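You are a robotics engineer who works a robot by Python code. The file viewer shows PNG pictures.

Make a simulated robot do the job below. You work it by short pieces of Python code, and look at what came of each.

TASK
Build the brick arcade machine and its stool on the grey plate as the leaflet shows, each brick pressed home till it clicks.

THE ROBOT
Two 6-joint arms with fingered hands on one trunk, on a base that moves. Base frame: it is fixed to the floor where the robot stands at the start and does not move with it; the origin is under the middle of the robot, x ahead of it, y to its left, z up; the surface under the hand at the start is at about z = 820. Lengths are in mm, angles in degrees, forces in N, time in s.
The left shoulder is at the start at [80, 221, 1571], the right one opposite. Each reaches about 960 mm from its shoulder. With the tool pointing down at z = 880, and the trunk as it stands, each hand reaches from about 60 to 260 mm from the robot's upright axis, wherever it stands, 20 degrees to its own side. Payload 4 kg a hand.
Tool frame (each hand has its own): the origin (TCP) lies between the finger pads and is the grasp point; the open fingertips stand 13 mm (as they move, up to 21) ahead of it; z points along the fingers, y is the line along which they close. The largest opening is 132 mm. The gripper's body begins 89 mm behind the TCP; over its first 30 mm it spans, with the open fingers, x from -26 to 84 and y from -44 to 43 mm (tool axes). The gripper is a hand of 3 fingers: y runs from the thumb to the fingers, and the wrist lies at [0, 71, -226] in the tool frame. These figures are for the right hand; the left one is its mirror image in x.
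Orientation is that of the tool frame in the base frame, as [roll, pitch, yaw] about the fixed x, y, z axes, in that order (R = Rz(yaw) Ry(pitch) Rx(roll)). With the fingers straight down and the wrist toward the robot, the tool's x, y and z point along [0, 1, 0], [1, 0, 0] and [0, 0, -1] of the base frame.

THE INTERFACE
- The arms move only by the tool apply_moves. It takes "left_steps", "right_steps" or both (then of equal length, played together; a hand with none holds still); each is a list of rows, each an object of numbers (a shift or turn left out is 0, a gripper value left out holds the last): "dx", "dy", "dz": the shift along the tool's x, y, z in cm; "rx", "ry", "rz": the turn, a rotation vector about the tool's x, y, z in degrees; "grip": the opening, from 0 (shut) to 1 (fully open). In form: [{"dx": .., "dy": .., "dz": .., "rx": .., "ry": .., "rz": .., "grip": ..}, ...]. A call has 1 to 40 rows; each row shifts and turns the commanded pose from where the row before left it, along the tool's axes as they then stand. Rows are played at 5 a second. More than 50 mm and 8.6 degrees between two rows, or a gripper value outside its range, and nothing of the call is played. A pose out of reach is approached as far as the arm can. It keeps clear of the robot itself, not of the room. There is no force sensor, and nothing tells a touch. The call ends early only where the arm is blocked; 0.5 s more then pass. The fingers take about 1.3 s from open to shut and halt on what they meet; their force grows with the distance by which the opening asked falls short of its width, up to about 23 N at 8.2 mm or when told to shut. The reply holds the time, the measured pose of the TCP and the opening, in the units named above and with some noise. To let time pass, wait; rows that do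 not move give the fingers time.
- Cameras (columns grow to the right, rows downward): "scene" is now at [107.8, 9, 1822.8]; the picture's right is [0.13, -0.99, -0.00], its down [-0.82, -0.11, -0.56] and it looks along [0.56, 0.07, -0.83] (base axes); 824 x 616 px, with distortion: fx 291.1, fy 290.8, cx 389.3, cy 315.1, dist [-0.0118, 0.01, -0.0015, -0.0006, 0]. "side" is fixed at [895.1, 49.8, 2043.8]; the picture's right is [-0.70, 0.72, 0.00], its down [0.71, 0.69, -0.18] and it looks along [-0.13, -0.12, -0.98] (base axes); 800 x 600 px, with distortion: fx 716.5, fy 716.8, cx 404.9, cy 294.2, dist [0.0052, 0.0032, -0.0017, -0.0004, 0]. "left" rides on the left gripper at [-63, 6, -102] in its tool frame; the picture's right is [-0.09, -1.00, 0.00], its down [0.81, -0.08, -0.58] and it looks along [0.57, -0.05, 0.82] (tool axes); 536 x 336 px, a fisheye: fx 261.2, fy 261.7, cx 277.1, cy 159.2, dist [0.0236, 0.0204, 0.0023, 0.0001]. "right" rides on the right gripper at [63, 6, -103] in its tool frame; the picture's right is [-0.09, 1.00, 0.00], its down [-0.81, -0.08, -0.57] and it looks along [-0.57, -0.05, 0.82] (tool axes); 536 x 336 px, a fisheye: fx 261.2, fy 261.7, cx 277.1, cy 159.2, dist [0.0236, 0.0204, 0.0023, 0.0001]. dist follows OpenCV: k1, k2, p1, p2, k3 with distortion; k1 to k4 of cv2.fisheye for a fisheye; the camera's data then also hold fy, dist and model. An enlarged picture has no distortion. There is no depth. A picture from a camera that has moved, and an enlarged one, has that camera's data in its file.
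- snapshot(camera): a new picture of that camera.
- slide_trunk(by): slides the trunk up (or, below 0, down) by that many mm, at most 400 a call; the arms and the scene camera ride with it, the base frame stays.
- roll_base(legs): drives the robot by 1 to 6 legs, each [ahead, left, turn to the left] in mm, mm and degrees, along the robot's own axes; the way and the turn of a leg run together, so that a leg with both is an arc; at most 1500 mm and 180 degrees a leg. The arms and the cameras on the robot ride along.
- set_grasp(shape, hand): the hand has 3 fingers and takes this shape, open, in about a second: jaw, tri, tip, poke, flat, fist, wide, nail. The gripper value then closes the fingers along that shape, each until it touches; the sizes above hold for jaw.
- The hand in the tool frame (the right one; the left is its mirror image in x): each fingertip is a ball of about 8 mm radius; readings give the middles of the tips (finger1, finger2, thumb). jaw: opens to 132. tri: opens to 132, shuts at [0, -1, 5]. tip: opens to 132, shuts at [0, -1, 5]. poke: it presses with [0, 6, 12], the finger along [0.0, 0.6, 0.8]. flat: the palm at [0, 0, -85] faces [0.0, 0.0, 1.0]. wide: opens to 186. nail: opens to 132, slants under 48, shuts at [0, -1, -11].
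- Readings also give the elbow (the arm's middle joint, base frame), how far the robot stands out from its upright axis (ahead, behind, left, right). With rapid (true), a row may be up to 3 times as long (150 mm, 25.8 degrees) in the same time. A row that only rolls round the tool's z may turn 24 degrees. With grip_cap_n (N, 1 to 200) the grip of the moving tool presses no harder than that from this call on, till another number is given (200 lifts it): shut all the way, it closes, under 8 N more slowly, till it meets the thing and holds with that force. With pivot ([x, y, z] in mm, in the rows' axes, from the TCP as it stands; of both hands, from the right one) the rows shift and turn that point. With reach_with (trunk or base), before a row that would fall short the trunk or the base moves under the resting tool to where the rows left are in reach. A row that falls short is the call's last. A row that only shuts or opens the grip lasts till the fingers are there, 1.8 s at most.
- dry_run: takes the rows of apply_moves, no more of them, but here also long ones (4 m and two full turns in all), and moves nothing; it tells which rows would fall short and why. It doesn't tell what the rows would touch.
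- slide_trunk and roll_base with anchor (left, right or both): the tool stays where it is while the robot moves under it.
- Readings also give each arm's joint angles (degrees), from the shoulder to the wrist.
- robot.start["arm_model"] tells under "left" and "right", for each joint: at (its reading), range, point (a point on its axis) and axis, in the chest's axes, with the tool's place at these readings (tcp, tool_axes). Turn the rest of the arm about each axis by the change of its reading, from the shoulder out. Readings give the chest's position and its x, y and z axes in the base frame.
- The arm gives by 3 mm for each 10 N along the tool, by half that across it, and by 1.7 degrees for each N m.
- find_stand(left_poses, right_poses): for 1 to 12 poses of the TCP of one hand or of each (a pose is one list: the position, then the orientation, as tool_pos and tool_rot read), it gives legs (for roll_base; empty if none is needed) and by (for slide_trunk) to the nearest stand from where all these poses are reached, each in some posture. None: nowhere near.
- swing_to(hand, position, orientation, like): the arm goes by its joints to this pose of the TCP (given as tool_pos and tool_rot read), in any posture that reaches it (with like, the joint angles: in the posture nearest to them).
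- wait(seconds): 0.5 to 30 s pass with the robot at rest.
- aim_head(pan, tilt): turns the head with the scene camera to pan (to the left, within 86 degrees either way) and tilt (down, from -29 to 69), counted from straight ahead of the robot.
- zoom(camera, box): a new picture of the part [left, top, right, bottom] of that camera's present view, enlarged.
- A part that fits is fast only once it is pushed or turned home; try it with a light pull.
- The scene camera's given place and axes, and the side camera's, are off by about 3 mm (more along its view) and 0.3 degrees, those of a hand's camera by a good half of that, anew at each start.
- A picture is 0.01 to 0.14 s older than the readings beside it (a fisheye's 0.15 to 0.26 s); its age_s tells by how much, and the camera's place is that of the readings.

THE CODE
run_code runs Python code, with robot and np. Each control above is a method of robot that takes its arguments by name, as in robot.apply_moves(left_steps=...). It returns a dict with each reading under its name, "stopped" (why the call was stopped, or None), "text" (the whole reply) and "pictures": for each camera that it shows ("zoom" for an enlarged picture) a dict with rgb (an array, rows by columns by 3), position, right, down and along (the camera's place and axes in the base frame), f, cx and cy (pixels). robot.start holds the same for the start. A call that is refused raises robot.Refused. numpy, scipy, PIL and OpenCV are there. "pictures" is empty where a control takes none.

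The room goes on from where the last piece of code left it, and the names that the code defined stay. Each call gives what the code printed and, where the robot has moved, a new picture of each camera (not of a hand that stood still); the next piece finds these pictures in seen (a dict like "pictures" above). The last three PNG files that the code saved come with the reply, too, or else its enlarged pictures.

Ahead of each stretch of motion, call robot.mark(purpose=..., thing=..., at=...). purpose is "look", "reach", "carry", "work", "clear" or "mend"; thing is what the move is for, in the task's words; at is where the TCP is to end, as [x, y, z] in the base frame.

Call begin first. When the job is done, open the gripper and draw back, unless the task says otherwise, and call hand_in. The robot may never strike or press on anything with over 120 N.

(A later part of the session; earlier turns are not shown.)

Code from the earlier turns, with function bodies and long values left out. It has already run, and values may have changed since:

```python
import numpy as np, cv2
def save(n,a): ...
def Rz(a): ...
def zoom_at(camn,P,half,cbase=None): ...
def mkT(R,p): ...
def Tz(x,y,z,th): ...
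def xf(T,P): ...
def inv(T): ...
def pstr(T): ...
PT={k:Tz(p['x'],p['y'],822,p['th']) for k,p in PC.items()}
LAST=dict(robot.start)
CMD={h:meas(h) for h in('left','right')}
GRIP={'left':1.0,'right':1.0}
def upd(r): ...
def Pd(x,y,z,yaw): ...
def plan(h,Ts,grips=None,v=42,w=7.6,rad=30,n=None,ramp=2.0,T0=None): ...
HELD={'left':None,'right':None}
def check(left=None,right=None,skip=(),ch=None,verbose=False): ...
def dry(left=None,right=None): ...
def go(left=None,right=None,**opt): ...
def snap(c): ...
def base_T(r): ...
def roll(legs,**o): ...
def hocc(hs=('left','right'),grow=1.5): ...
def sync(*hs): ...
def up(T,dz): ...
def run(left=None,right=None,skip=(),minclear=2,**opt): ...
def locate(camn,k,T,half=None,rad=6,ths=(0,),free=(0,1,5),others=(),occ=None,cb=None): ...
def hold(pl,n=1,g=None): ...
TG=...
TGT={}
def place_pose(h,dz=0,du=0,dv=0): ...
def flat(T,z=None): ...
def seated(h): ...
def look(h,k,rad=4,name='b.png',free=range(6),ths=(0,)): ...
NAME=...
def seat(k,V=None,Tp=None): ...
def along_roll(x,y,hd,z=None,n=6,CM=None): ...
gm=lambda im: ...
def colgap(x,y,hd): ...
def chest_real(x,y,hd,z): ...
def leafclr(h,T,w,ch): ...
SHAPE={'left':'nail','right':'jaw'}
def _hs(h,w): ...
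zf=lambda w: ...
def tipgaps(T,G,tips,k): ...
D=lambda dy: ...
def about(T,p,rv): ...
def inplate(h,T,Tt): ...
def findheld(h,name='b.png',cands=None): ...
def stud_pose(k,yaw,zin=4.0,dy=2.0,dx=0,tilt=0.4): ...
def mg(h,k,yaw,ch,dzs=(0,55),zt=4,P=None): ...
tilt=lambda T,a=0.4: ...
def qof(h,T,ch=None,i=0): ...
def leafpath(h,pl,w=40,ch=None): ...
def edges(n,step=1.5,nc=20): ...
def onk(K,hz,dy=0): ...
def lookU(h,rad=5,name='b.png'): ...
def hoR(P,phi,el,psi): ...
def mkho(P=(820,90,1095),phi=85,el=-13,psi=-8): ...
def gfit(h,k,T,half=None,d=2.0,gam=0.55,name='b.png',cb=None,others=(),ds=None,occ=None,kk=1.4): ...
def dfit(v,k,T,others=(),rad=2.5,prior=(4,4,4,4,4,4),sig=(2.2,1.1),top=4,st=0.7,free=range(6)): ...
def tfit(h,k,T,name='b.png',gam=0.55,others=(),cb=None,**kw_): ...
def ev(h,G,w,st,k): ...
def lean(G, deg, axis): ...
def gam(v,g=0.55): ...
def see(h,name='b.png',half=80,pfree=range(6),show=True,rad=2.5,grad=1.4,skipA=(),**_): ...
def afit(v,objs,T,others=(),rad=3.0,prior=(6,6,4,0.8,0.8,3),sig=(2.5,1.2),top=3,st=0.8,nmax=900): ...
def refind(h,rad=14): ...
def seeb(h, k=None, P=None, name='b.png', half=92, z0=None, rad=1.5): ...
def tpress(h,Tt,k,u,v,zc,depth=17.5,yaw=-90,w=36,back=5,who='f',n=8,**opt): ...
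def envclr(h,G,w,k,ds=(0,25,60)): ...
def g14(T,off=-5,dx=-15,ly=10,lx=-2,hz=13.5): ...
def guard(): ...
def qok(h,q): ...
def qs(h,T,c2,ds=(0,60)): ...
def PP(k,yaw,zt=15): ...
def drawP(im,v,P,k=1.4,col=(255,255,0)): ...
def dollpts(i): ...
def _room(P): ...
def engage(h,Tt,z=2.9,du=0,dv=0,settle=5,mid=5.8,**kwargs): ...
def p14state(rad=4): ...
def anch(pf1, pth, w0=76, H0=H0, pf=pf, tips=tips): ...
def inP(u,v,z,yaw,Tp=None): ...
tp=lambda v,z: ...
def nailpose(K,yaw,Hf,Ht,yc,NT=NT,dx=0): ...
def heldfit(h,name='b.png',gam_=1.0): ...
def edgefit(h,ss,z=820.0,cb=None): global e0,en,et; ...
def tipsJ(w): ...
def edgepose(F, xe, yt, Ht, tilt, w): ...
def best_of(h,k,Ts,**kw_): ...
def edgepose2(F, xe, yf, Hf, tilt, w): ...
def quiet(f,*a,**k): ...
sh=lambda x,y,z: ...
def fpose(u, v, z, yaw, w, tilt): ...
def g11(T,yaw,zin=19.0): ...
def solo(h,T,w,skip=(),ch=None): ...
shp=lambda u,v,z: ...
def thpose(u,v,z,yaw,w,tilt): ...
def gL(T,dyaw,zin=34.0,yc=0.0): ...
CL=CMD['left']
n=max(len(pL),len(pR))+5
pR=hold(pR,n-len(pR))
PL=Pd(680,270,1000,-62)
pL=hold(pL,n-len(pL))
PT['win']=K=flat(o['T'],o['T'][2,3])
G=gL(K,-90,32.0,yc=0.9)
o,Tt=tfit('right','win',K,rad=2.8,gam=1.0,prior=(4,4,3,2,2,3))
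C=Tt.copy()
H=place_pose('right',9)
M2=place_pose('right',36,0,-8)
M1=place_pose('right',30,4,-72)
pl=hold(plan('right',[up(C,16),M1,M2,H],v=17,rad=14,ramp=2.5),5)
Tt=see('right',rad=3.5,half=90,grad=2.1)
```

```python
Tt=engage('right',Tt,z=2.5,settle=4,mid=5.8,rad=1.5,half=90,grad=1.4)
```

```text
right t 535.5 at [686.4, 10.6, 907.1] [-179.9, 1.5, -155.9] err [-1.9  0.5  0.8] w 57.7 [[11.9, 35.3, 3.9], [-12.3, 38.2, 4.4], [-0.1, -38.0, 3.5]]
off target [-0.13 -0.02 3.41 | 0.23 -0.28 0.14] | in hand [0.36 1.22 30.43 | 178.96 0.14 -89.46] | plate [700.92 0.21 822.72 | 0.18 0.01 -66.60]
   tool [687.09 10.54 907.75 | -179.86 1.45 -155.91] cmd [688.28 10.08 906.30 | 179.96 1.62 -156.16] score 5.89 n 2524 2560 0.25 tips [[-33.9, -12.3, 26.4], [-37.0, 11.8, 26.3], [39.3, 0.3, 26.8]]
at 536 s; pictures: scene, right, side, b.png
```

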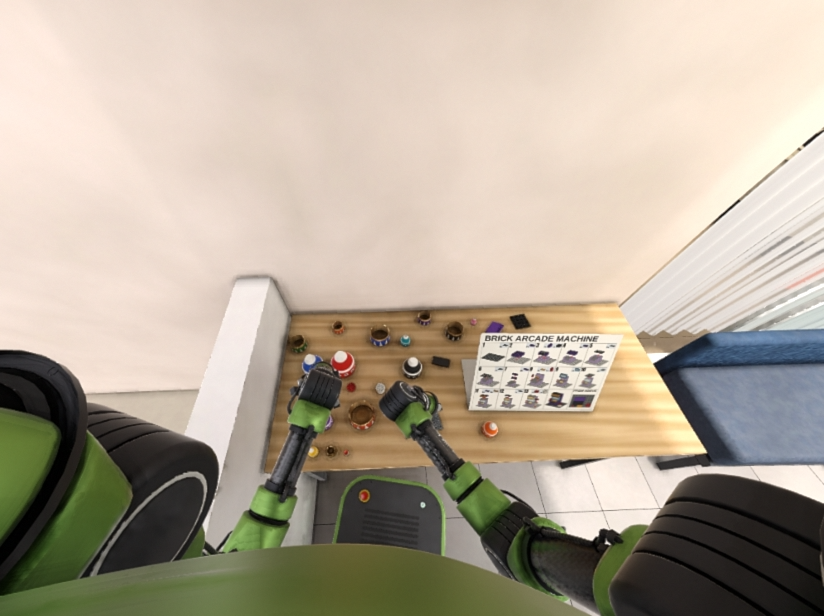

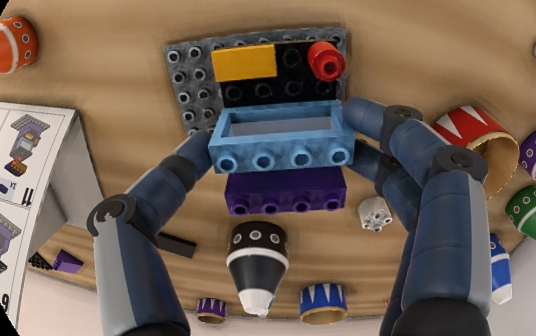

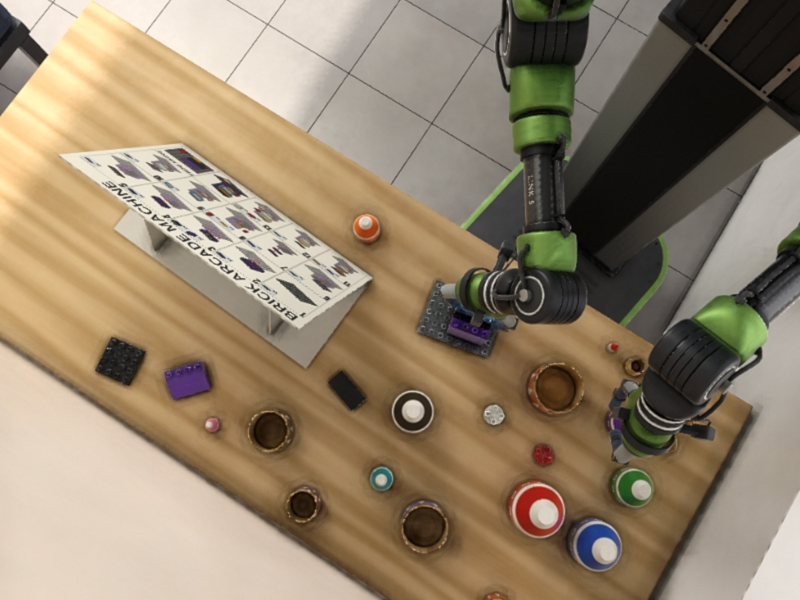

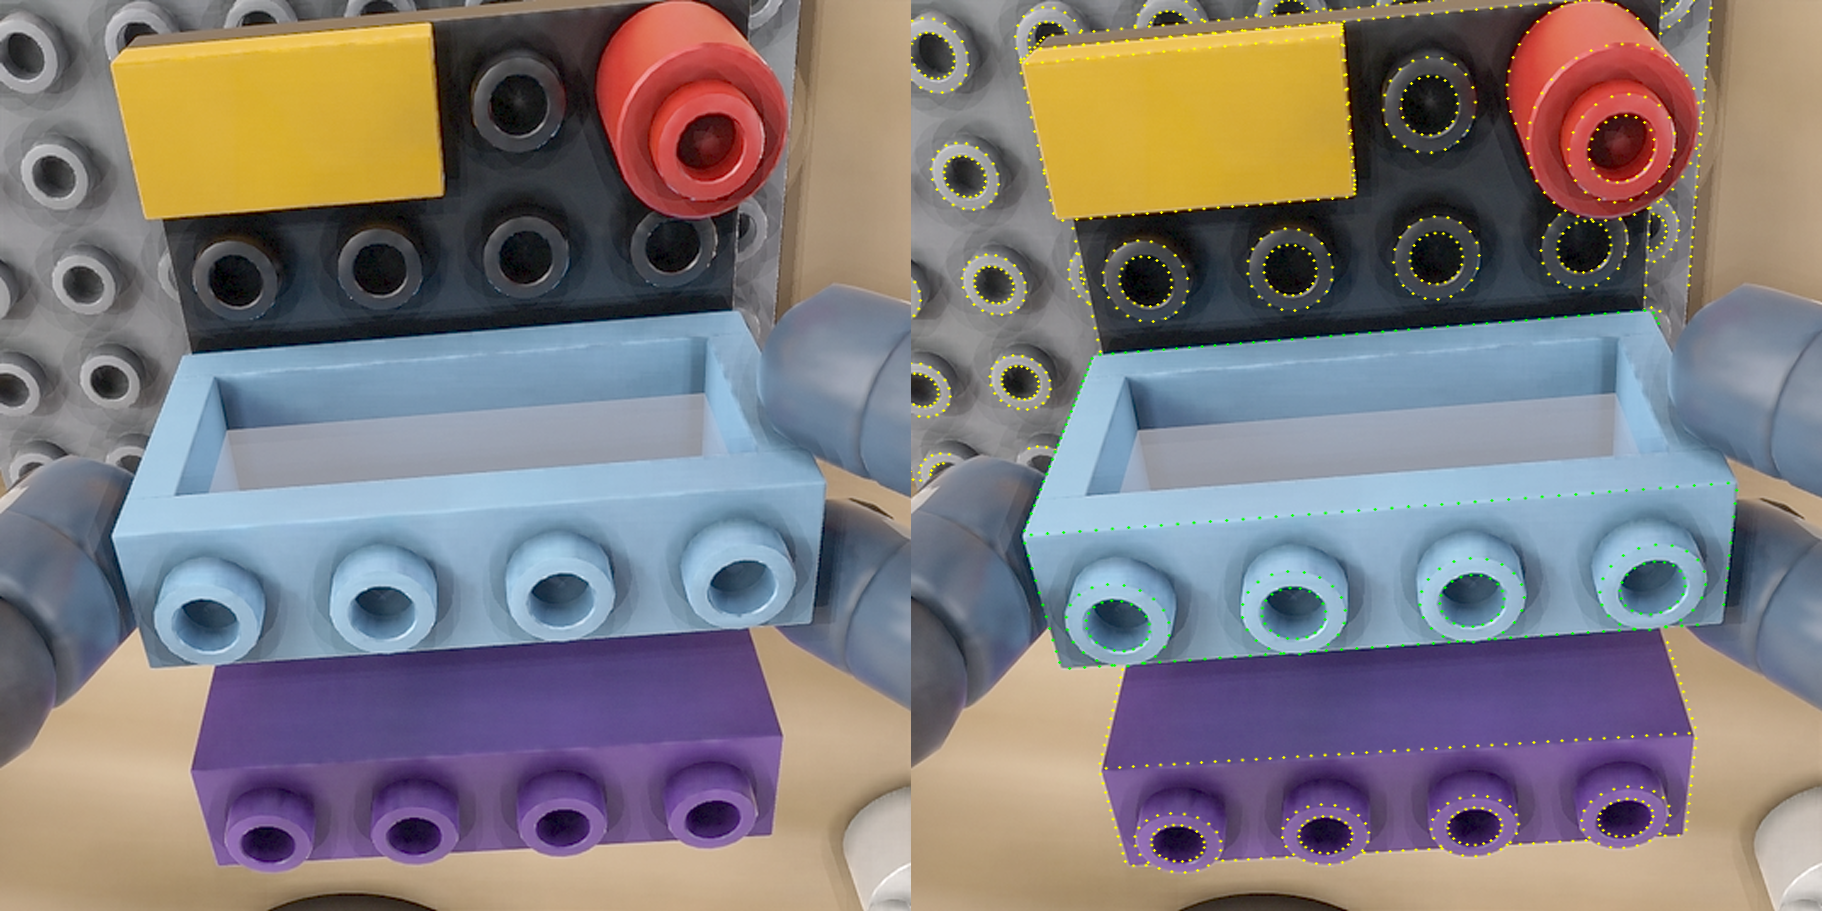

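```python
CMD['right']=Tt; C=Tt.copy(); PT['plate']=flat(PT['plate'],PT['plate'][2,3])
robot.mark(purpose='work',thing=NAME['win'],at=xf(PT['plate'],[-30,-8,104]).round().tolist())
r=go(right=[(up(C,-0.3),70/132)],grip_cap_n=200); seated('right')
zc=51.2+3.4+37.68+4.2+7.8; A_=thpose(-16,-8,zc+4,-90,14,3); U_=up(C,29)
pl=hold(plan('right',[up(C,14),U_,A_],[70/132,56/132,14/132],v=7,rad=4,ramp=1.5),4)
print([check(right=[p])['right']['clear'][:2] for p in pl[:-4]],check(right=[(up(A_,-12),14/132)],skip=('win',)))
r=run(right=pl,skip=('win',),minclear=0); Tt=seeb('right','win',z0=3.4)
```

```text
right t 536.5 at [686.2, 10.7, 906.7] [-179.9, 1.5, -155.7] err [-0.9  0.2 -0.7] w 69.0 [[12.7, 42.0, 4.8], [-13.1, 43.6, 5.4], [-0.5, -43.9, 4.6]]
[(2.5, 'win'), (2.6, 'win'), (4.4, 'win'), (6.7, 'win'), (8.5, 'win'), (7.2, 'win'), (6.1, 'win'), (5.9, 'win')] {'right': {'n': 1, 'clear': (4.8, 'p14L', 'fing', 0), 'margin': (11, 0), 'jump': 0, 'q': [-47, -2, 88, -40, -104, -68]}, 'arms': 39}
{'right': {'n': 12, 'clear': (8.4, 'p14L', 'fing', 0), 'margin': (9, 7), 'jump': 2, 'q': [-47, -2, 90, -40, -106, -70]}, 'arms': 31} 
right t 539.1 at [680.8, 26.8, 933.5] [-177.3, 0.3, -156.8] err [-0.2  0.6  0.1] w 15.3 [[12.1, 14.8, 5.1], [-12.1, 14.5, 5.0], [0.4, -15.6, 3.6]]
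plate [700.44 0.76 822.22 | 0.16 0.00 -66.50] [5.08, 5.08] 2909 2952 0.21 tips in plate [[-45.7, -18.7, 104.3], [-45.3, 5.5, 104.4], [-15.4, -7.2, 107.3]]
win off target [-0.05 0.02 3.25 | 0.35 0.01 0.09] 5.46
at 539 s; pictures: scene, right, side, b.png
```

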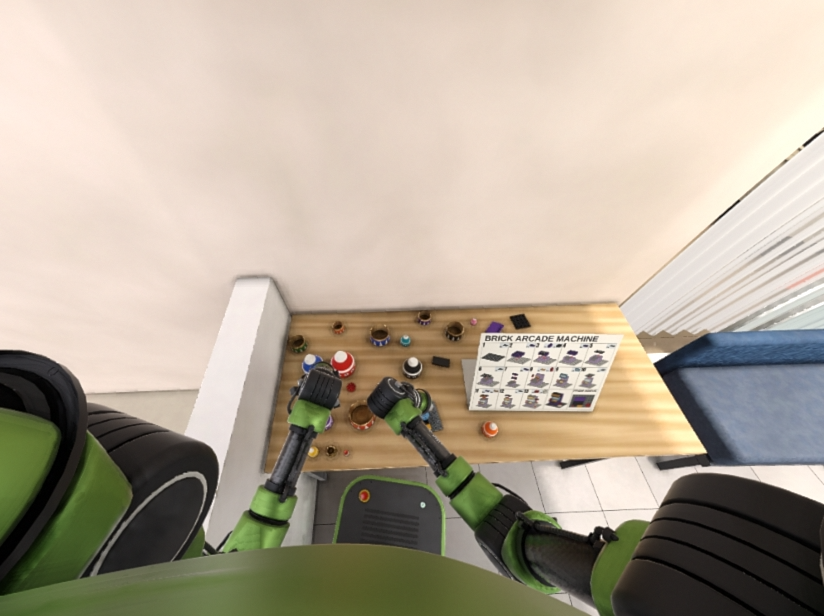

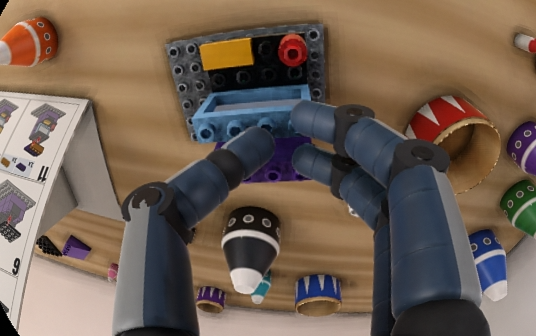

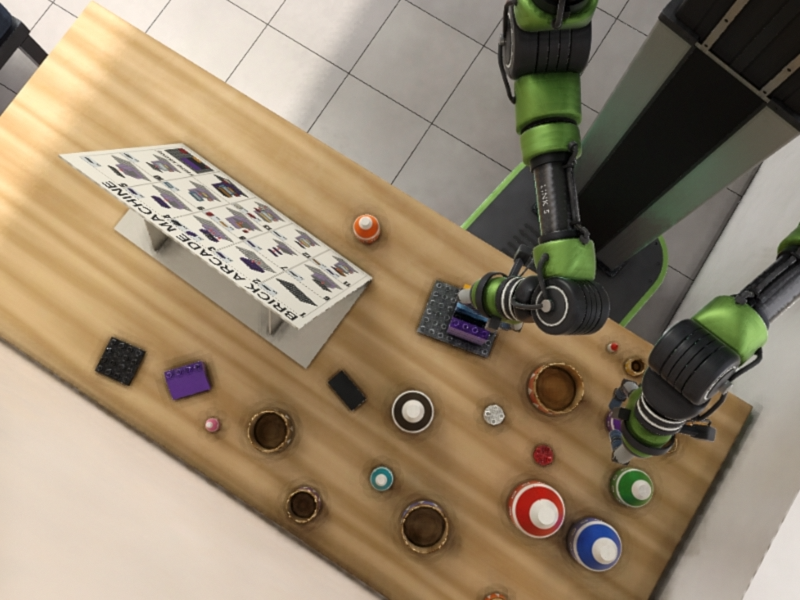

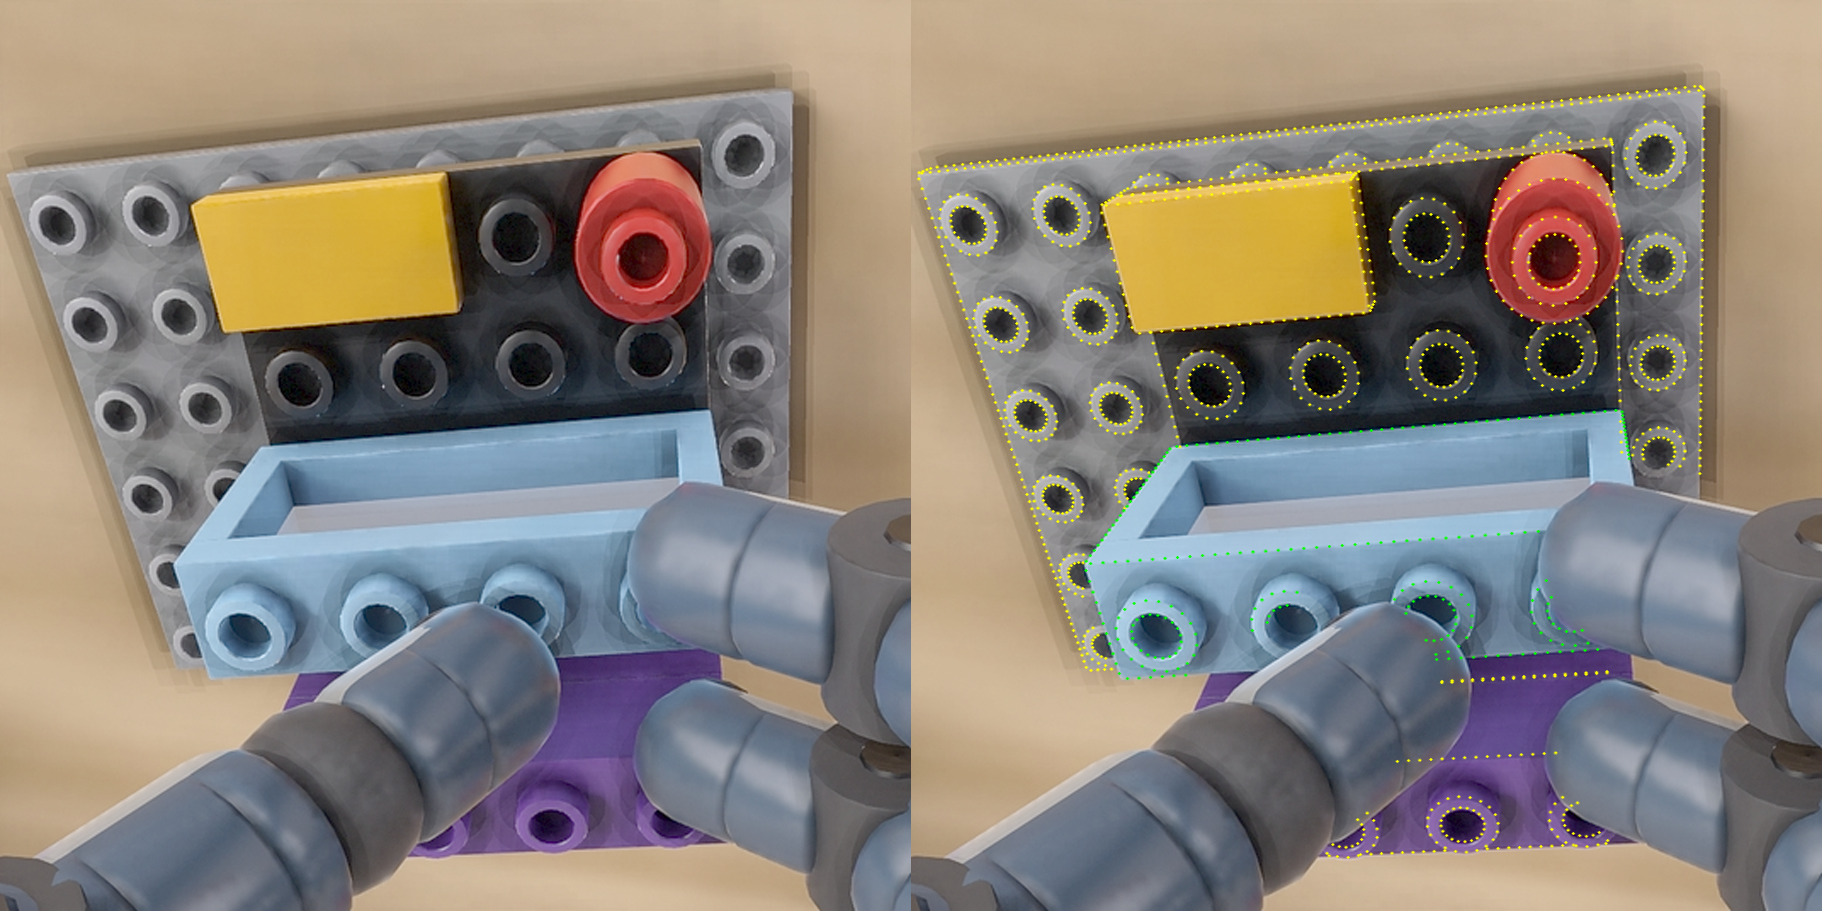

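```python
CMD['right']=Tt; PT['plate']=flat(PT['plate'],PT['plate'][2,3])
A_=thpose(-15.6,-8,zc+1,-90,14,3); B_=up(A_,-14.5); C_=thpose(-10,-8,zc+11,-90,30,1)
pl=hold(plan('right',[A_],n=2,ramp=0.5),1)+hold(plan('right',[B_],n=7,ramp=1.5,T0=A_),2)+hold(plan('right',[up(A_,3),C_],[14/132,30/132],n=5,ramp=1,rad=3,T0=B_),4)
r=go(right=pl); Tt=seeb('right','win'); seat('win')
```

```text
right t 543.4 at [678.9, 29.2, 940.9] [-179.0, -0.4, -156.4] err [-0.8  0.8 -0.1] w 29.1 [[11.9, 23.2, 5.4], [-11.8, 22.2, 6.2], [0.5, -24.1, 4.2]]
plate [700.79 0.46 823.07 | 0.10 0.07 -66.48] [5.01, 5.0] 3357 3384 0.24 tips in plate [[-58.1, -20.2, 113.5], [-57.1, 3.5, 112.5], [-10.8, -8.7, 115.4]]
win off target [-0.05 0.04 -0.07 | 0.20 0.02 0.04] 5.74
seat win ['z -0.13 tilt [ 0.1  -0.06] n 329', 'z -0.13 tilt [ 0.1  -0.06] n 329']
at 543 s; pictures: scene, right, side, b.png
```

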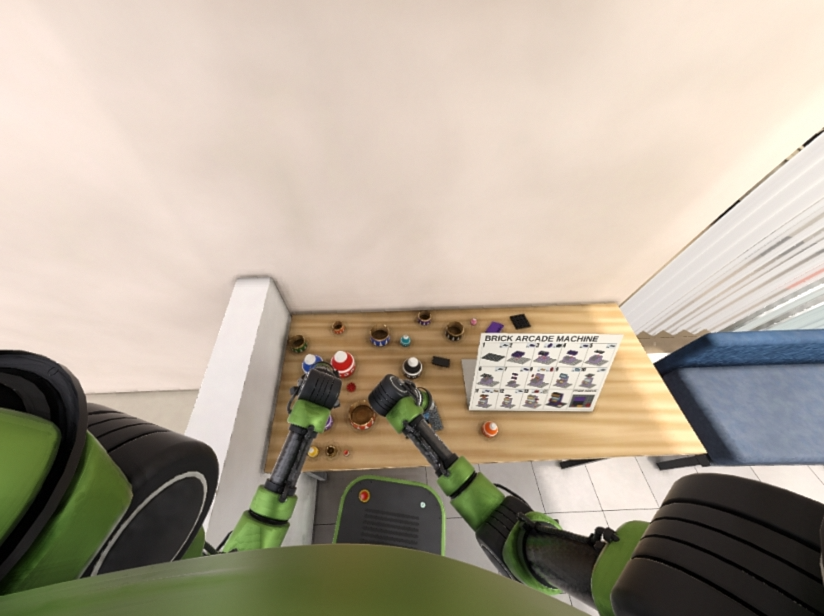

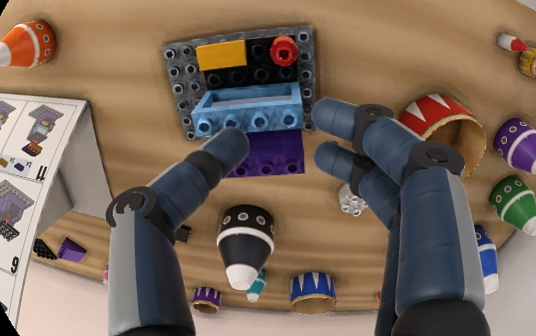

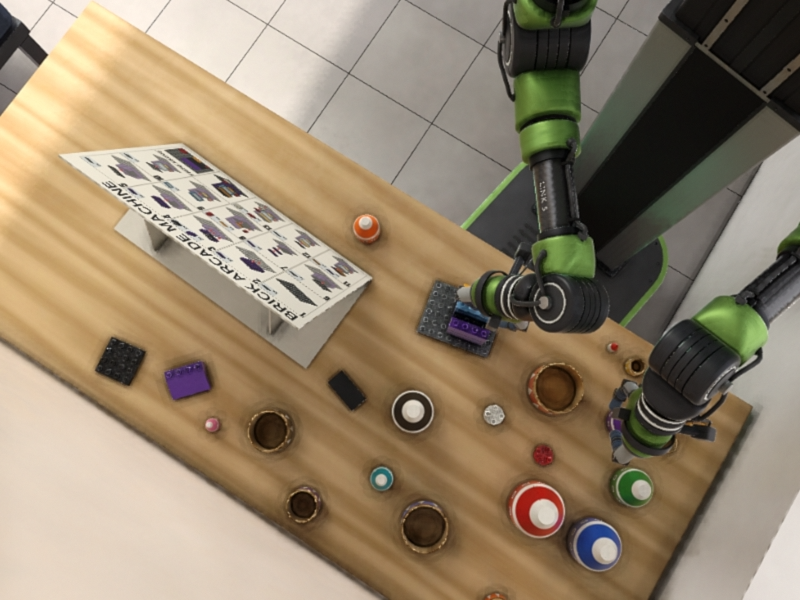

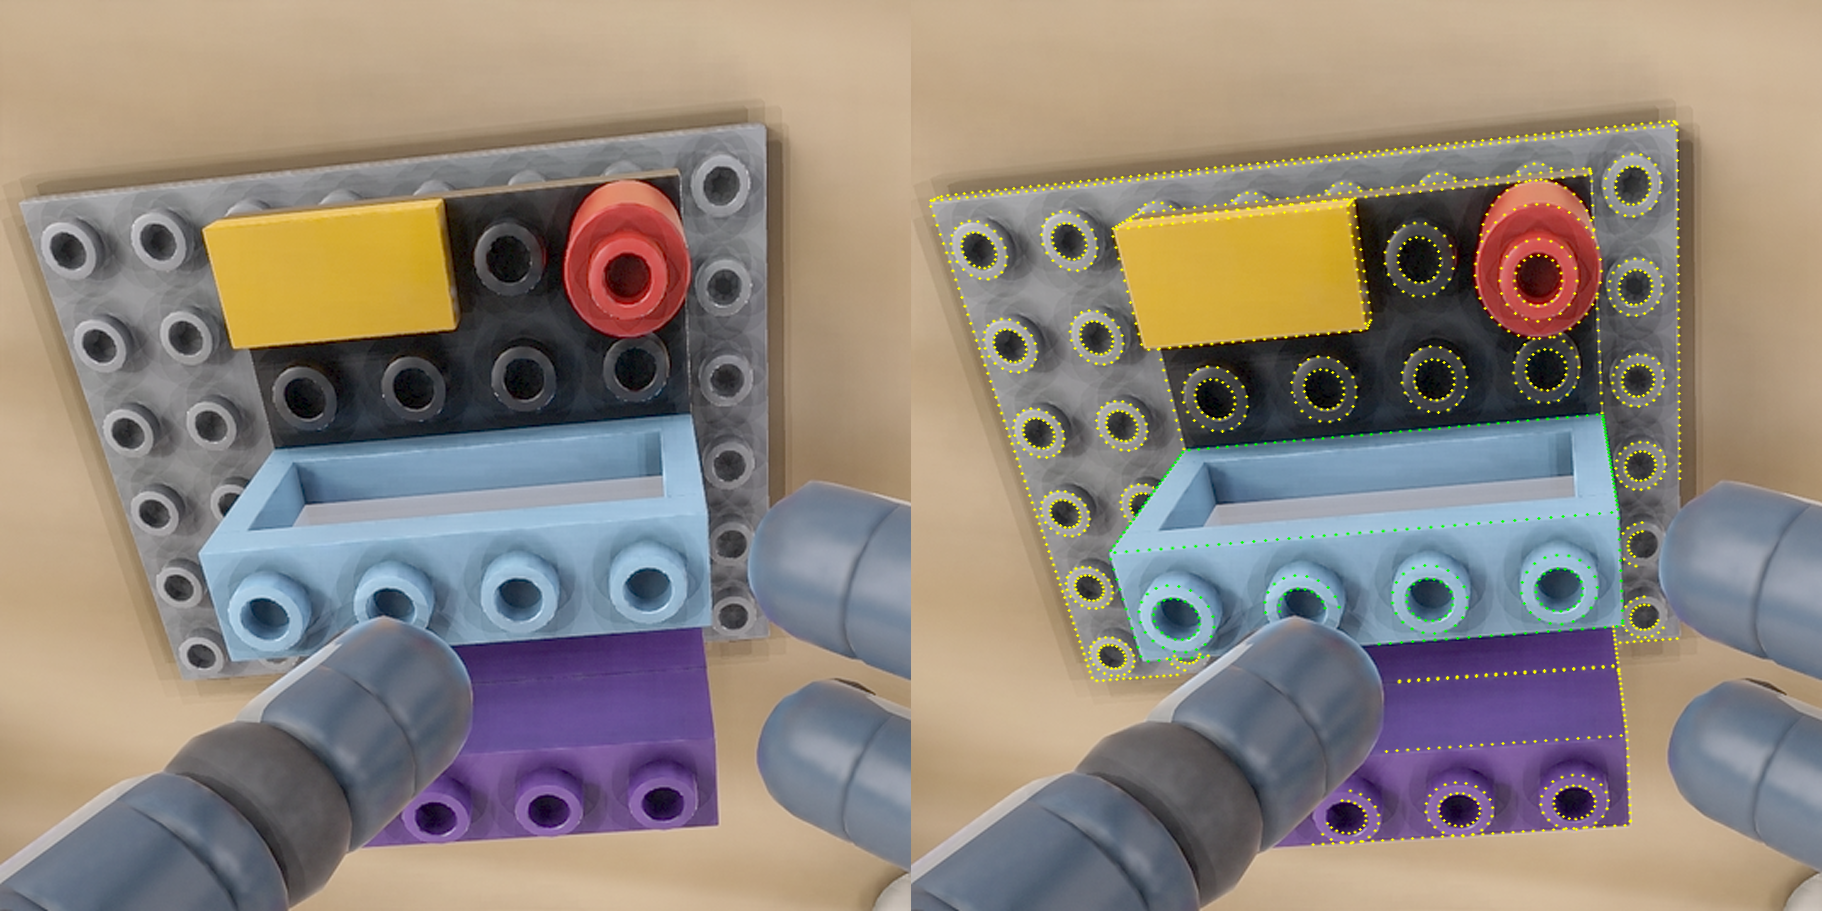

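```python
PT['plate']=flat(PT['plate'],822)
cs=snap('side')
for k in('k44','slope','ktile','o14','w22','r22'):
    o=locate('side',k,PT[k],rad=4,free=(0,1,5),occ=hocc()); print(k,pstr(o['T']),pstr(PT[k]),o['inf']['n'],o['inf']['nvis'])
v=zoom_at('side',np.array([1120,-300,825.]),75,cs); save('a.png',gm(v['rgb']))
chF=chest_real(549.6,30.9,1.9,1576); K=PT['k44']; S=PT['slope']; ps=xf(S,[0,-16,23.2]); print(ps)
SHAPE['right']='nail'
for yaw in(-159,-249):
    G=Pd(K[0,3],K[1,3],826,yaw)@mkT(np.eye(3),[0,8,0]); print('pick',yaw,solo('right',G,40,('k44',),chF),leafclr('right',G,40,chF),leafclr('right',up(G,40),40,chF))
for yaw in(-150,-159,-170,-180,-195,-209):
    SHAPE['right']='nail'; G=Pd(ps[0],ps[1],ps[2]+4,yaw)@mkT(np.eye(3),[0,8,0]); a=(solo('right',G,40,('k44',),chF)[:2],leafclr('right',G,40,chF))
    SHAPE['right']='jaw'; G=Pd(ps[0],ps[1],ps[2]+7.2,yaw); print('ped',yaw,a,solo('right',G,74,('k44',),chF)[:2],leafclr('right',G,74,chF),solo('right',up(G,35),132,('k44',),chF)[:2],leafclr('right',up(G,35),132,chF))
P_=xf(PT['plate'],[-16,0,89.6+7.2])
for yaw in(-66.5,-156.5):
    print('place',yaw,[solo('right',Pd(P_[0],P_[1],P_[2]+d,yaw),64,('k44',),chF) for d in(0,45)])
```

```text
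k44 [1156.54 -364.25 822.00 | 0.00 0.00 -68.99] [1157.85 -363.59 822.00 | 0.00 0.00 -69.04] 905 911
slope [1098.87 -257.30 822.00 | 0.00 0.00 -29.26] [1101.19 -255.02 822.00 | 0.00 0.00 -29.16] 488 488
ktile [924.97 -54.01 822.00 | 0.00 0.00 -95.01] [924.76 -54.22 822.00 | 0.00 0.00 -94.91] 192 192
o14 [567.04 379.36 822.00 | 0.00 0.00 -78.23] [567.02 383.92 822.00 | 0.00 0.00 -71.08] 42 69
w22 [782.74 150.47 822.00 | 0.00 0.00 -100.16] [782.67 150.50 822.00 | 0.00 0.00 -100.23] 238 239
r22 [773.19 254.80 822.00 | 0.00 0.00 -38.69] [773.21 254.80 822.00 | 0.00 0.00 -38.64] 240 240
[1093.39325868 -268.99228716  845.2       ]
pick -159 None (-99, -99) (86, 34)
pick -249 None (-99, -99) (-99, -99)
ped -150 (((8.5, 'slope', 'fing'), 58), (16, 58)) ((-1.4, 'slope', 'fing'), 58) (19, 58) ((33.8, 'leaf', 'fore'), 54) (34, 54)
ped -159 (((10.0, 'slope', 'fing'), 54), (24, 54)) ((-1.4, 'slope', 'fing'), 54) (27, 54) ((37.7, 'doll3', 'fing'), 48) (41, 48)
ped -170 (((10.8, 'slope', 'fing'), 47), (37, 47)) ((-1.0, 'slope', 'fing'), 47) (38, 47) ((26.3, 'doll3', 'fing'), 42) (49, 42)
ped -180 (((11.4, 'slope', 'fing'), 42), (48, 42)) ((-1.4, 'slope', 'fing'), 42) (48, 42) ((19.9, 'doll3', 'fing'), 36) (58, 36)
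ped -195 (((11.4, 'slope', 'fing'), 35), (68, 35)) ((-1.4, 'slope', 'fing'), 35) (65, 35) ((21.5, 'doll3', 'fing'), 28) (71, 28)
ped -209 (((11.4, 'slope', 'fing'), 29), (86, 29)) ((0.2, 'slope', 'fing'), 30) (81, 30) ((19.9, 'doll3', 'fing'), 22) (75, 22)
place -66.5 [((-0.1, 'p14L', 'fing'), 20, [-87, -31, 112, -40, -67, -103]), ((36.9, 'p14L', 'fing'), 20, [-87, -32, 120, -38, -73, -108])]
place -156.5 [((0.0, 'win', 'fing'), -4, [-80, -16, 102, -23, -119, -37]), ((37.2, 'win', 'fing'), -11, [-80, -17, 111, -25, -126, -41])]
at 543 s; pictures: a.png
```

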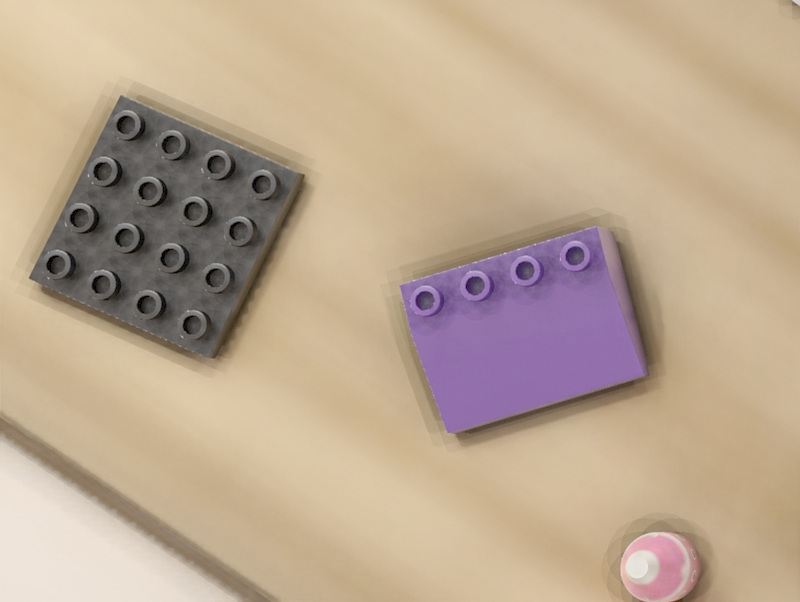

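```python
PT['k44']=K=Tz(1157.2,-364,822,-69.0); PT['slope']=S=Tz(1099.5,-256.6,822,-29.2); ps=xf(S,[0,-16,23.2])
def colgap2(x,y,hd): return colgap(x,y,hd)-3.4
res=[]
for x,y,hd in((549.6,30.9,1.9),(555,0,2),(560,-30,2),(560,-30,-4),(552,20,6)):
  for z in(1576,1560,1545,1530):
    ch=chest_real(x,y,hd,z); SHAPE['right']='nail'
    G=Pd(K[0,3],K[1,3],826,-159)@mkT(np.eye(3),[0,8,0]); a=leafclr('right',G,40,ch)
    G=Pd(ps[0],ps[1],ps[2]+4,-190)@mkT(np.eye(3),[0,8,0]); b=leafclr('right',G,40,ch)
    SHAPE['right']='jaw'; c=leafclr('right',Pd(1100,-250,835,-178),74,ch); p=[solo('right',Pd(P_[0],P_[1],P_[2]+d,-66.5),64,('k44',),ch) for d in(0,40)]
    print((x,y,hd,z),round(colgap2(x,y,hd)),'pick',a,'ped',b,'slope',c,'place',[(q[1],q[2][:2]) for q in p])
```

```text
(549.6, 30.9, 1.9, 1576) 41 pick (-99, -99) ped (59, 37) slope (52, 39) place [(20, [-87, -31]), (20, [-87, -32])]
(549.6, 30.9, 1.9, 1560) 41 pick (-99, -99) ped (47, 34) slope (40, 42) place [(20, [-87, -31]), (20, [-87, -32])]
(549.6, 30.9, 1.9, 1545) 41 pick (61, 29) ped (37, 31) slope (29, 39) place [(20, [-87, -32]), (20, [-87, -33])]
(549.6, 30.9, 1.9, 1530) 41 pick (42, 37) ped (27, 29) slope (18, 37) place [(20, [-87, -32]), (20, [-87, -33])]
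(555, 0, 2, 1576) 42 pick (-99, -99) ped (57, 34) slope (50, 41) place [(18, [-89, -26]), (18, [-89, -27])]
(555, 0, 2, 1560) 42 pick (70, 27) ped (45, 31) slope (38, 39) place [(18, [-89, -27]), (18, [-89, -27])]
(555, 0, 2, 1545) 42 pick (50, 36) ped (35, 28) slope (27, 37) place [(18, [-89, -27]), (18, [-89, -28])]
(555, 0, 2, 1530) 42 pick (34, 42) ped (25, 26) slope (17, 34) place [(18, [-89, -27]), (18, [-89, -28])]
(560, -30, 2, 1576) 43 pick (86, 18) ped (56, 32) slope (49, 40) place [(17, [-90, -22]), (17, [-90, -23])]
(560, -30, 2, 1560) 43 pick (61, 32) ped (44, 29) slope (37, 37) place [(17, [-90, -22]), (17, [-90, -23])]
(560, -30, 2, 1545) 43 pick (44, 40) ped (34, 26) slope (26, 34) place [(17, [-90, -22]), (17, [-90, -23])]
(560, -30, 2, 1530) 43 pick (30, 46) ped (24, 24) slope (16, 32) place [(17, [-90, -23]), (17, [-90, -23])]
(560, -30, -4, 1576) 29 pick (-99, -99) ped (66, 35) slope (61, 30) place [(17, [-90, -21]), (17, [-90, -21])]
(560, -30, -4, 1560) 29 pick (-99, -99) ped (53, 31) slope (47, 39) place [(17, [-90, -21]), (17, [-90, -22])]
(560, -30, -4, 1545) 29 pick (62, 27) ped (42, 28) slope (35, 36) place [(17, [-90, -21]), (17, [-90, -22])]
(560, -30, -4, 1530) 29 pick (43, 36) ped (31, 25) slope (24, 33) place [(17, [-90, -22]), (17, [-90, -22])]
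(552, 20, 6, 1576) 50 pick (91, 16) ped (53, 35) slope (45, 43) place [(18, [-89, -30]), (18, [-89, -31])]
(552, 20, 6, 1560) 50 pick (64, 32) ped (42, 32) slope (34, 40) place [(18, [-89, -31]), (18, [-89, -32])]
(552, 20, 6, 1545) 50 pick (46, 39) ped (32, 30) slope (23, 38) place [(18, [-89, -31]), (18, [-89, -32])]
(552, 20, 6, 1530) 50 pick (31, 45) ped (22, 27) slope (14, 35) place [(18, [-89, -31]), (18, [-89, -32])]
at 543 s; pictures: none, as the robot has not moved
```

```python
FS=(561,-32,2.5); B0=base_T(LAST); B1=Tz(FS[0],FS[1],0,FS[2]); Dm=B1@inv(B0); leg=inv(B0)@B1; print(pstr(leg))
Wt=Pd(1062,-62,968,-158); Pre=inv(Dm)@Wt; print(pstr(Pre))
CMD['right']=Tt
plR=plan('right',[up(Tt,22),Pre],[None,60/132],v=26,rad=20,ramp=2); print(check(right=plR),dry(None,plR))
print(along_roll(*FS,CM={'left':CMD['left'],'right':Pre},n=9)[:2])
chF=chest_real(*FS,1576); SHAPE['right']='nail'
G=Pd(K[0,3],K[1,3],826,-159)@mkT(np.eye(3),[0,8,0])
W=[Pd(1100,-215,945,-172),Pd(1140,-335,900,-164),up(G,20)]
pl=plan('right',W,[44/132]*3,v=30,rad=35,ramp=2.5,T0=Wt); print(leafpath('right',pl,ch=chF)); print([solo('right',T,60,(),chF)[0][:2] for T,_ in pl]); SHAPE['right']='jaw'
```

```text
[233.81 -83.87 0.00 | 0.00 0.00 0.80]
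[825.33 7.91 968.00 | -180.00 0.00 -158.80]
{'right': {'n': 9, 'clear': (19.9, 'win', 'fing', 0), 'margin': (7, 1), 'jump': 3, 'q': [-30, 13, 79, -40, -98, -83]}, 'arms': 21} ['every row is in reach']
((75.2, 'doll5', 'fing'), (38.8, 'doll0', 'fing'))
([81, 78, 79, 82, 85, 84, 83, 80, 77, 74, 73, 70, 68, 70, 71], 17)
[(57.5, 'wallB'), (56.8, 'wallB'), (55.5, 'wallB'), (54.4, 'wallB'), (53.3, 'wallB'), (51.5, 'wallB'), (48.0, 'wallB'), (48.1, 'wallB'), (45.1, 'wallB'), (42.1, 'wallB'), (39.0, 'wallB'), (35.2, 'wallB'), (28.3, 'k44'), (13.6, 'k44'), (9.2, 'k44')]
at 543 s; pictures: scene, side
```

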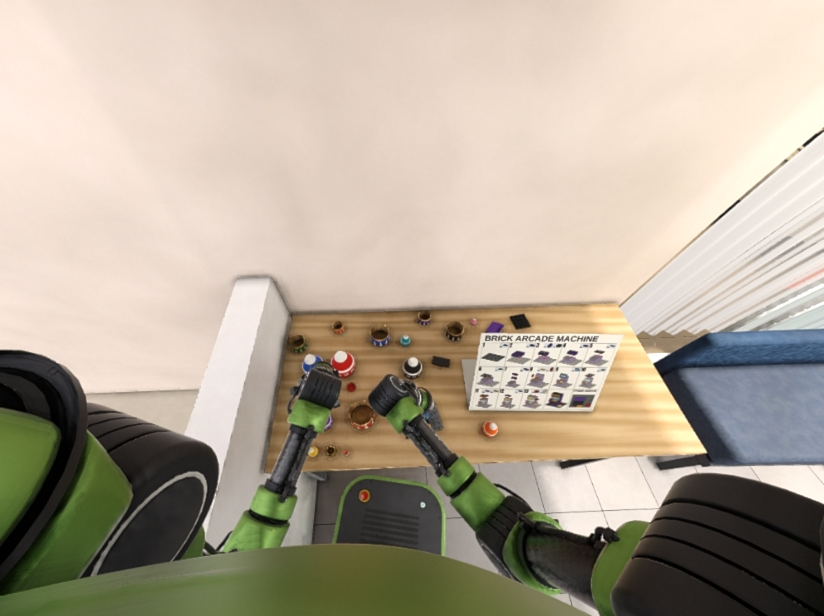

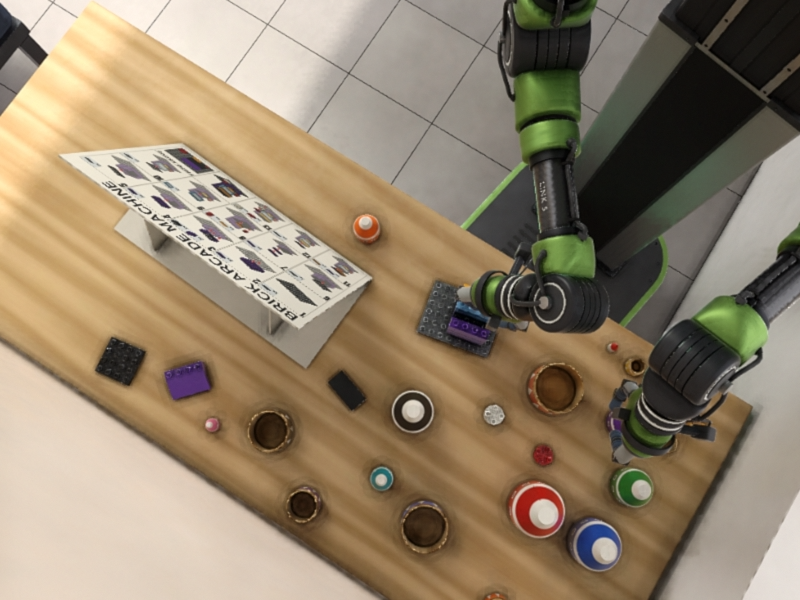

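```python
robot.mark(purpose='reach',thing=NAME['k44'],at=G[:3,3].round().tolist())
M=up(Tt,20); M[:3,3]+=[12,-14,0]
r=run(right=plan('right',[M,Pre],[None,60/132],v=26,rad=20,ramp=2))
r=roll([[233.8,-83.9,0.8]]); print(r['stopped'],r['chest position'])
upd(robot.set_grasp(shape='nail',hand='right')); GRIP['right']=1.0; SHAPE['right']='nail'
sync(); print(pstr(CMD['right']),pstr(CMD['left']))
pl=plan('right',W,[50/132,42/132,42/132],v=30,rad=35,ramp=2.5); print(leafpath('right',pl),check(right=pl),dry(None,pl+[(G,None)]))
```

```text
{'right': {'n': 9, 'clear': (18.3, 'win', 'fing', 0), 'margin': (9, 0), 'jump': 3, 'q': [-30, 13, 79, -40, -98, -83]}, 'arms': 28} 
right t 545.6 at [825.1, 8.5, 967.0] [-179.9, -0.1, -158.7] err [-0.2  0.6 -1. ] w 58.7 [[12.0, 36.9, 6.3], [-12.1, 37.1, 6.2], [-0.2, -38.9, 4.2]]
[559.7, -27.7, 2.4] 548.4
left [913.2, 202.2, 1001.5] [179.8, 0.0, -61.4] cmd [912.12 201.72 1000.00 | 180.00 0.00 -61.30]
right [1062.0, -61.7, 967.9] [-179.8, 0.5, -158.2] cmd [1060.65 -58.57 968.00 | 180.00 0.00 -158.10]
None [563.0, -28.2, 1577.6]
[1064.83 -61.19 966.35 | -179.96 0.31 -158.13] [914.52 202.82 1000.24 | 179.78 0.12 -61.35]
([83, 80, 80, 83, 85, 84, 83, 80, 77, 74, 73, 70, 68, 70, 71], 18) {'right': {'n': 15, 'clear': (16.6, 'k44', 'fing', 14), 'margin': (18, 0), 'jump': 9, 'q': [8, 25, 39, -46, -54, -91]}, 'arms': 128} ['every row is in reach']
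at 549 s; pictures: scene, right, left, side
```

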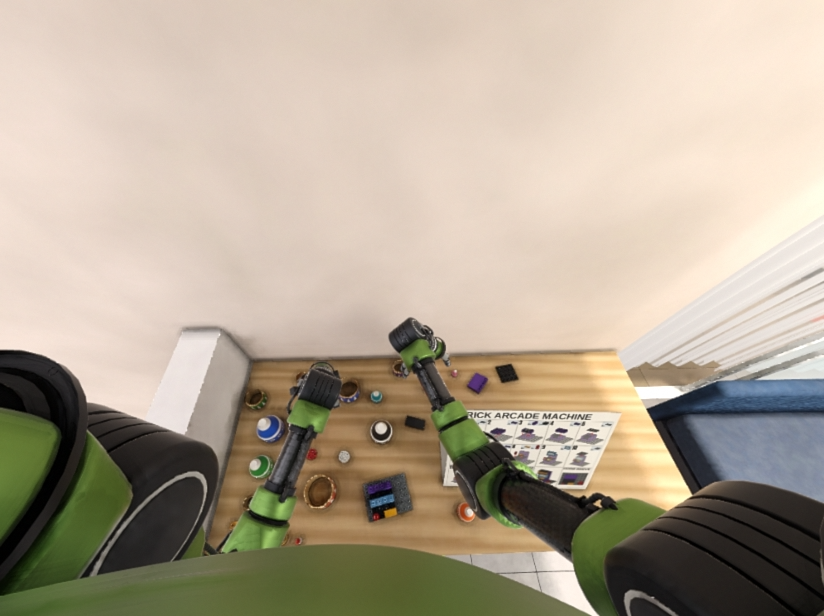

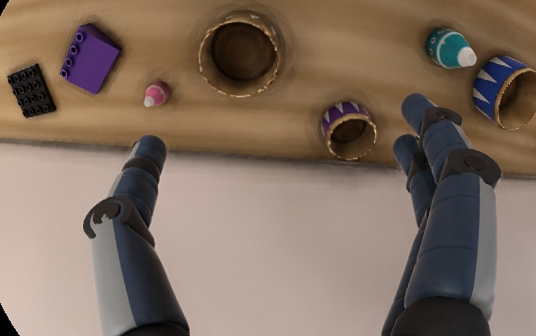

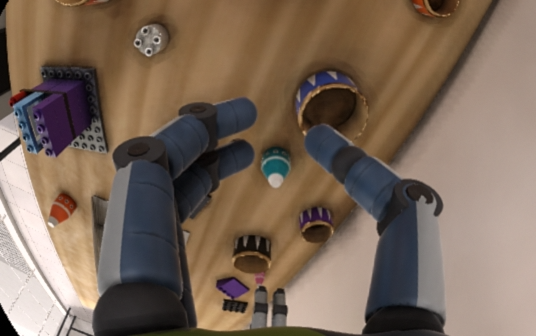

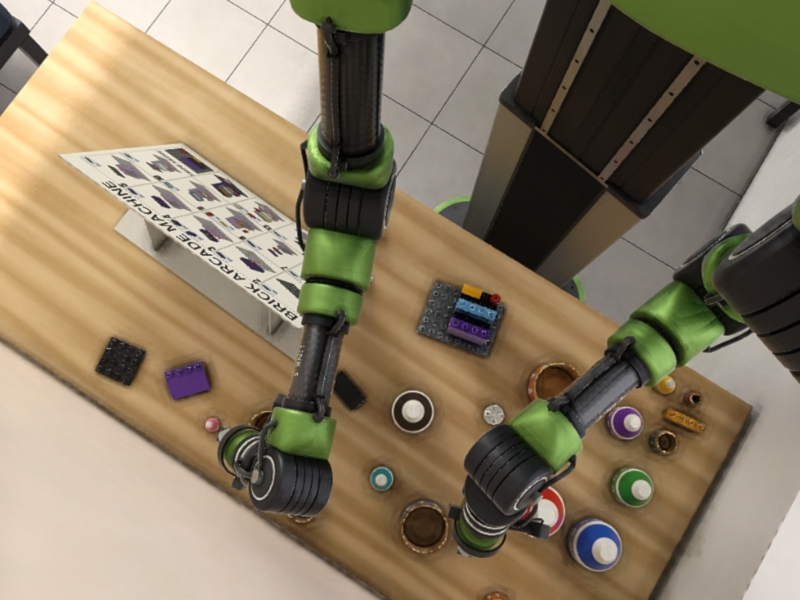

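```python
pl=hold(plan('right',W,[50/132,42/132,42/132],v=30,rad=35,ramp=2.5),5)
r=run(right=pl,grip_cap_n=200); print(r['right_joint angles'],r['chest position'])
o,Tt=look('right','k44',rad=6); print(inplate('right',o['T'],Tt).tolist())
```

```text
{'right': {'n': 20, 'clear': (16.6, 'k44', 'fing', 14), 'margin': (18, 0), 'jump': 9, 'q': [8, 25, 39, -46, -54, -91]}, 'arms': 128} 
right t 553.4 at [1153.5, -356.4, 848.2] [-179.9, -0.1, -159.2] err [-0.8  0.1  2.2] w 41.8 [[11.6, 29.4, -10.7], [-13.0, 29.2, -11.4], [0.2, -30.3, -12.4]]
[7.7, 22.7, 0.0, 43.6, -44.7, -55.6, -93.3] [565.0, -28.5, 1577.7]
k44 [1158.11 -362.92 820.60 | 0.06 0.02 -68.91] was [1157.20 -364.00 822.00 | 0.00 0.00 -69.00] s 7.3 774 784 0.05 | in tool [-1.25 -7.55 26.25 | -179.87 -0.13 -90.33]
[[-37.1, -12.6, 36.9], [-36.8, 12.0, 37.5], [22.7, -1.5, 38.7]]
at 553 s; pictures: scene, right, side, b.png
```

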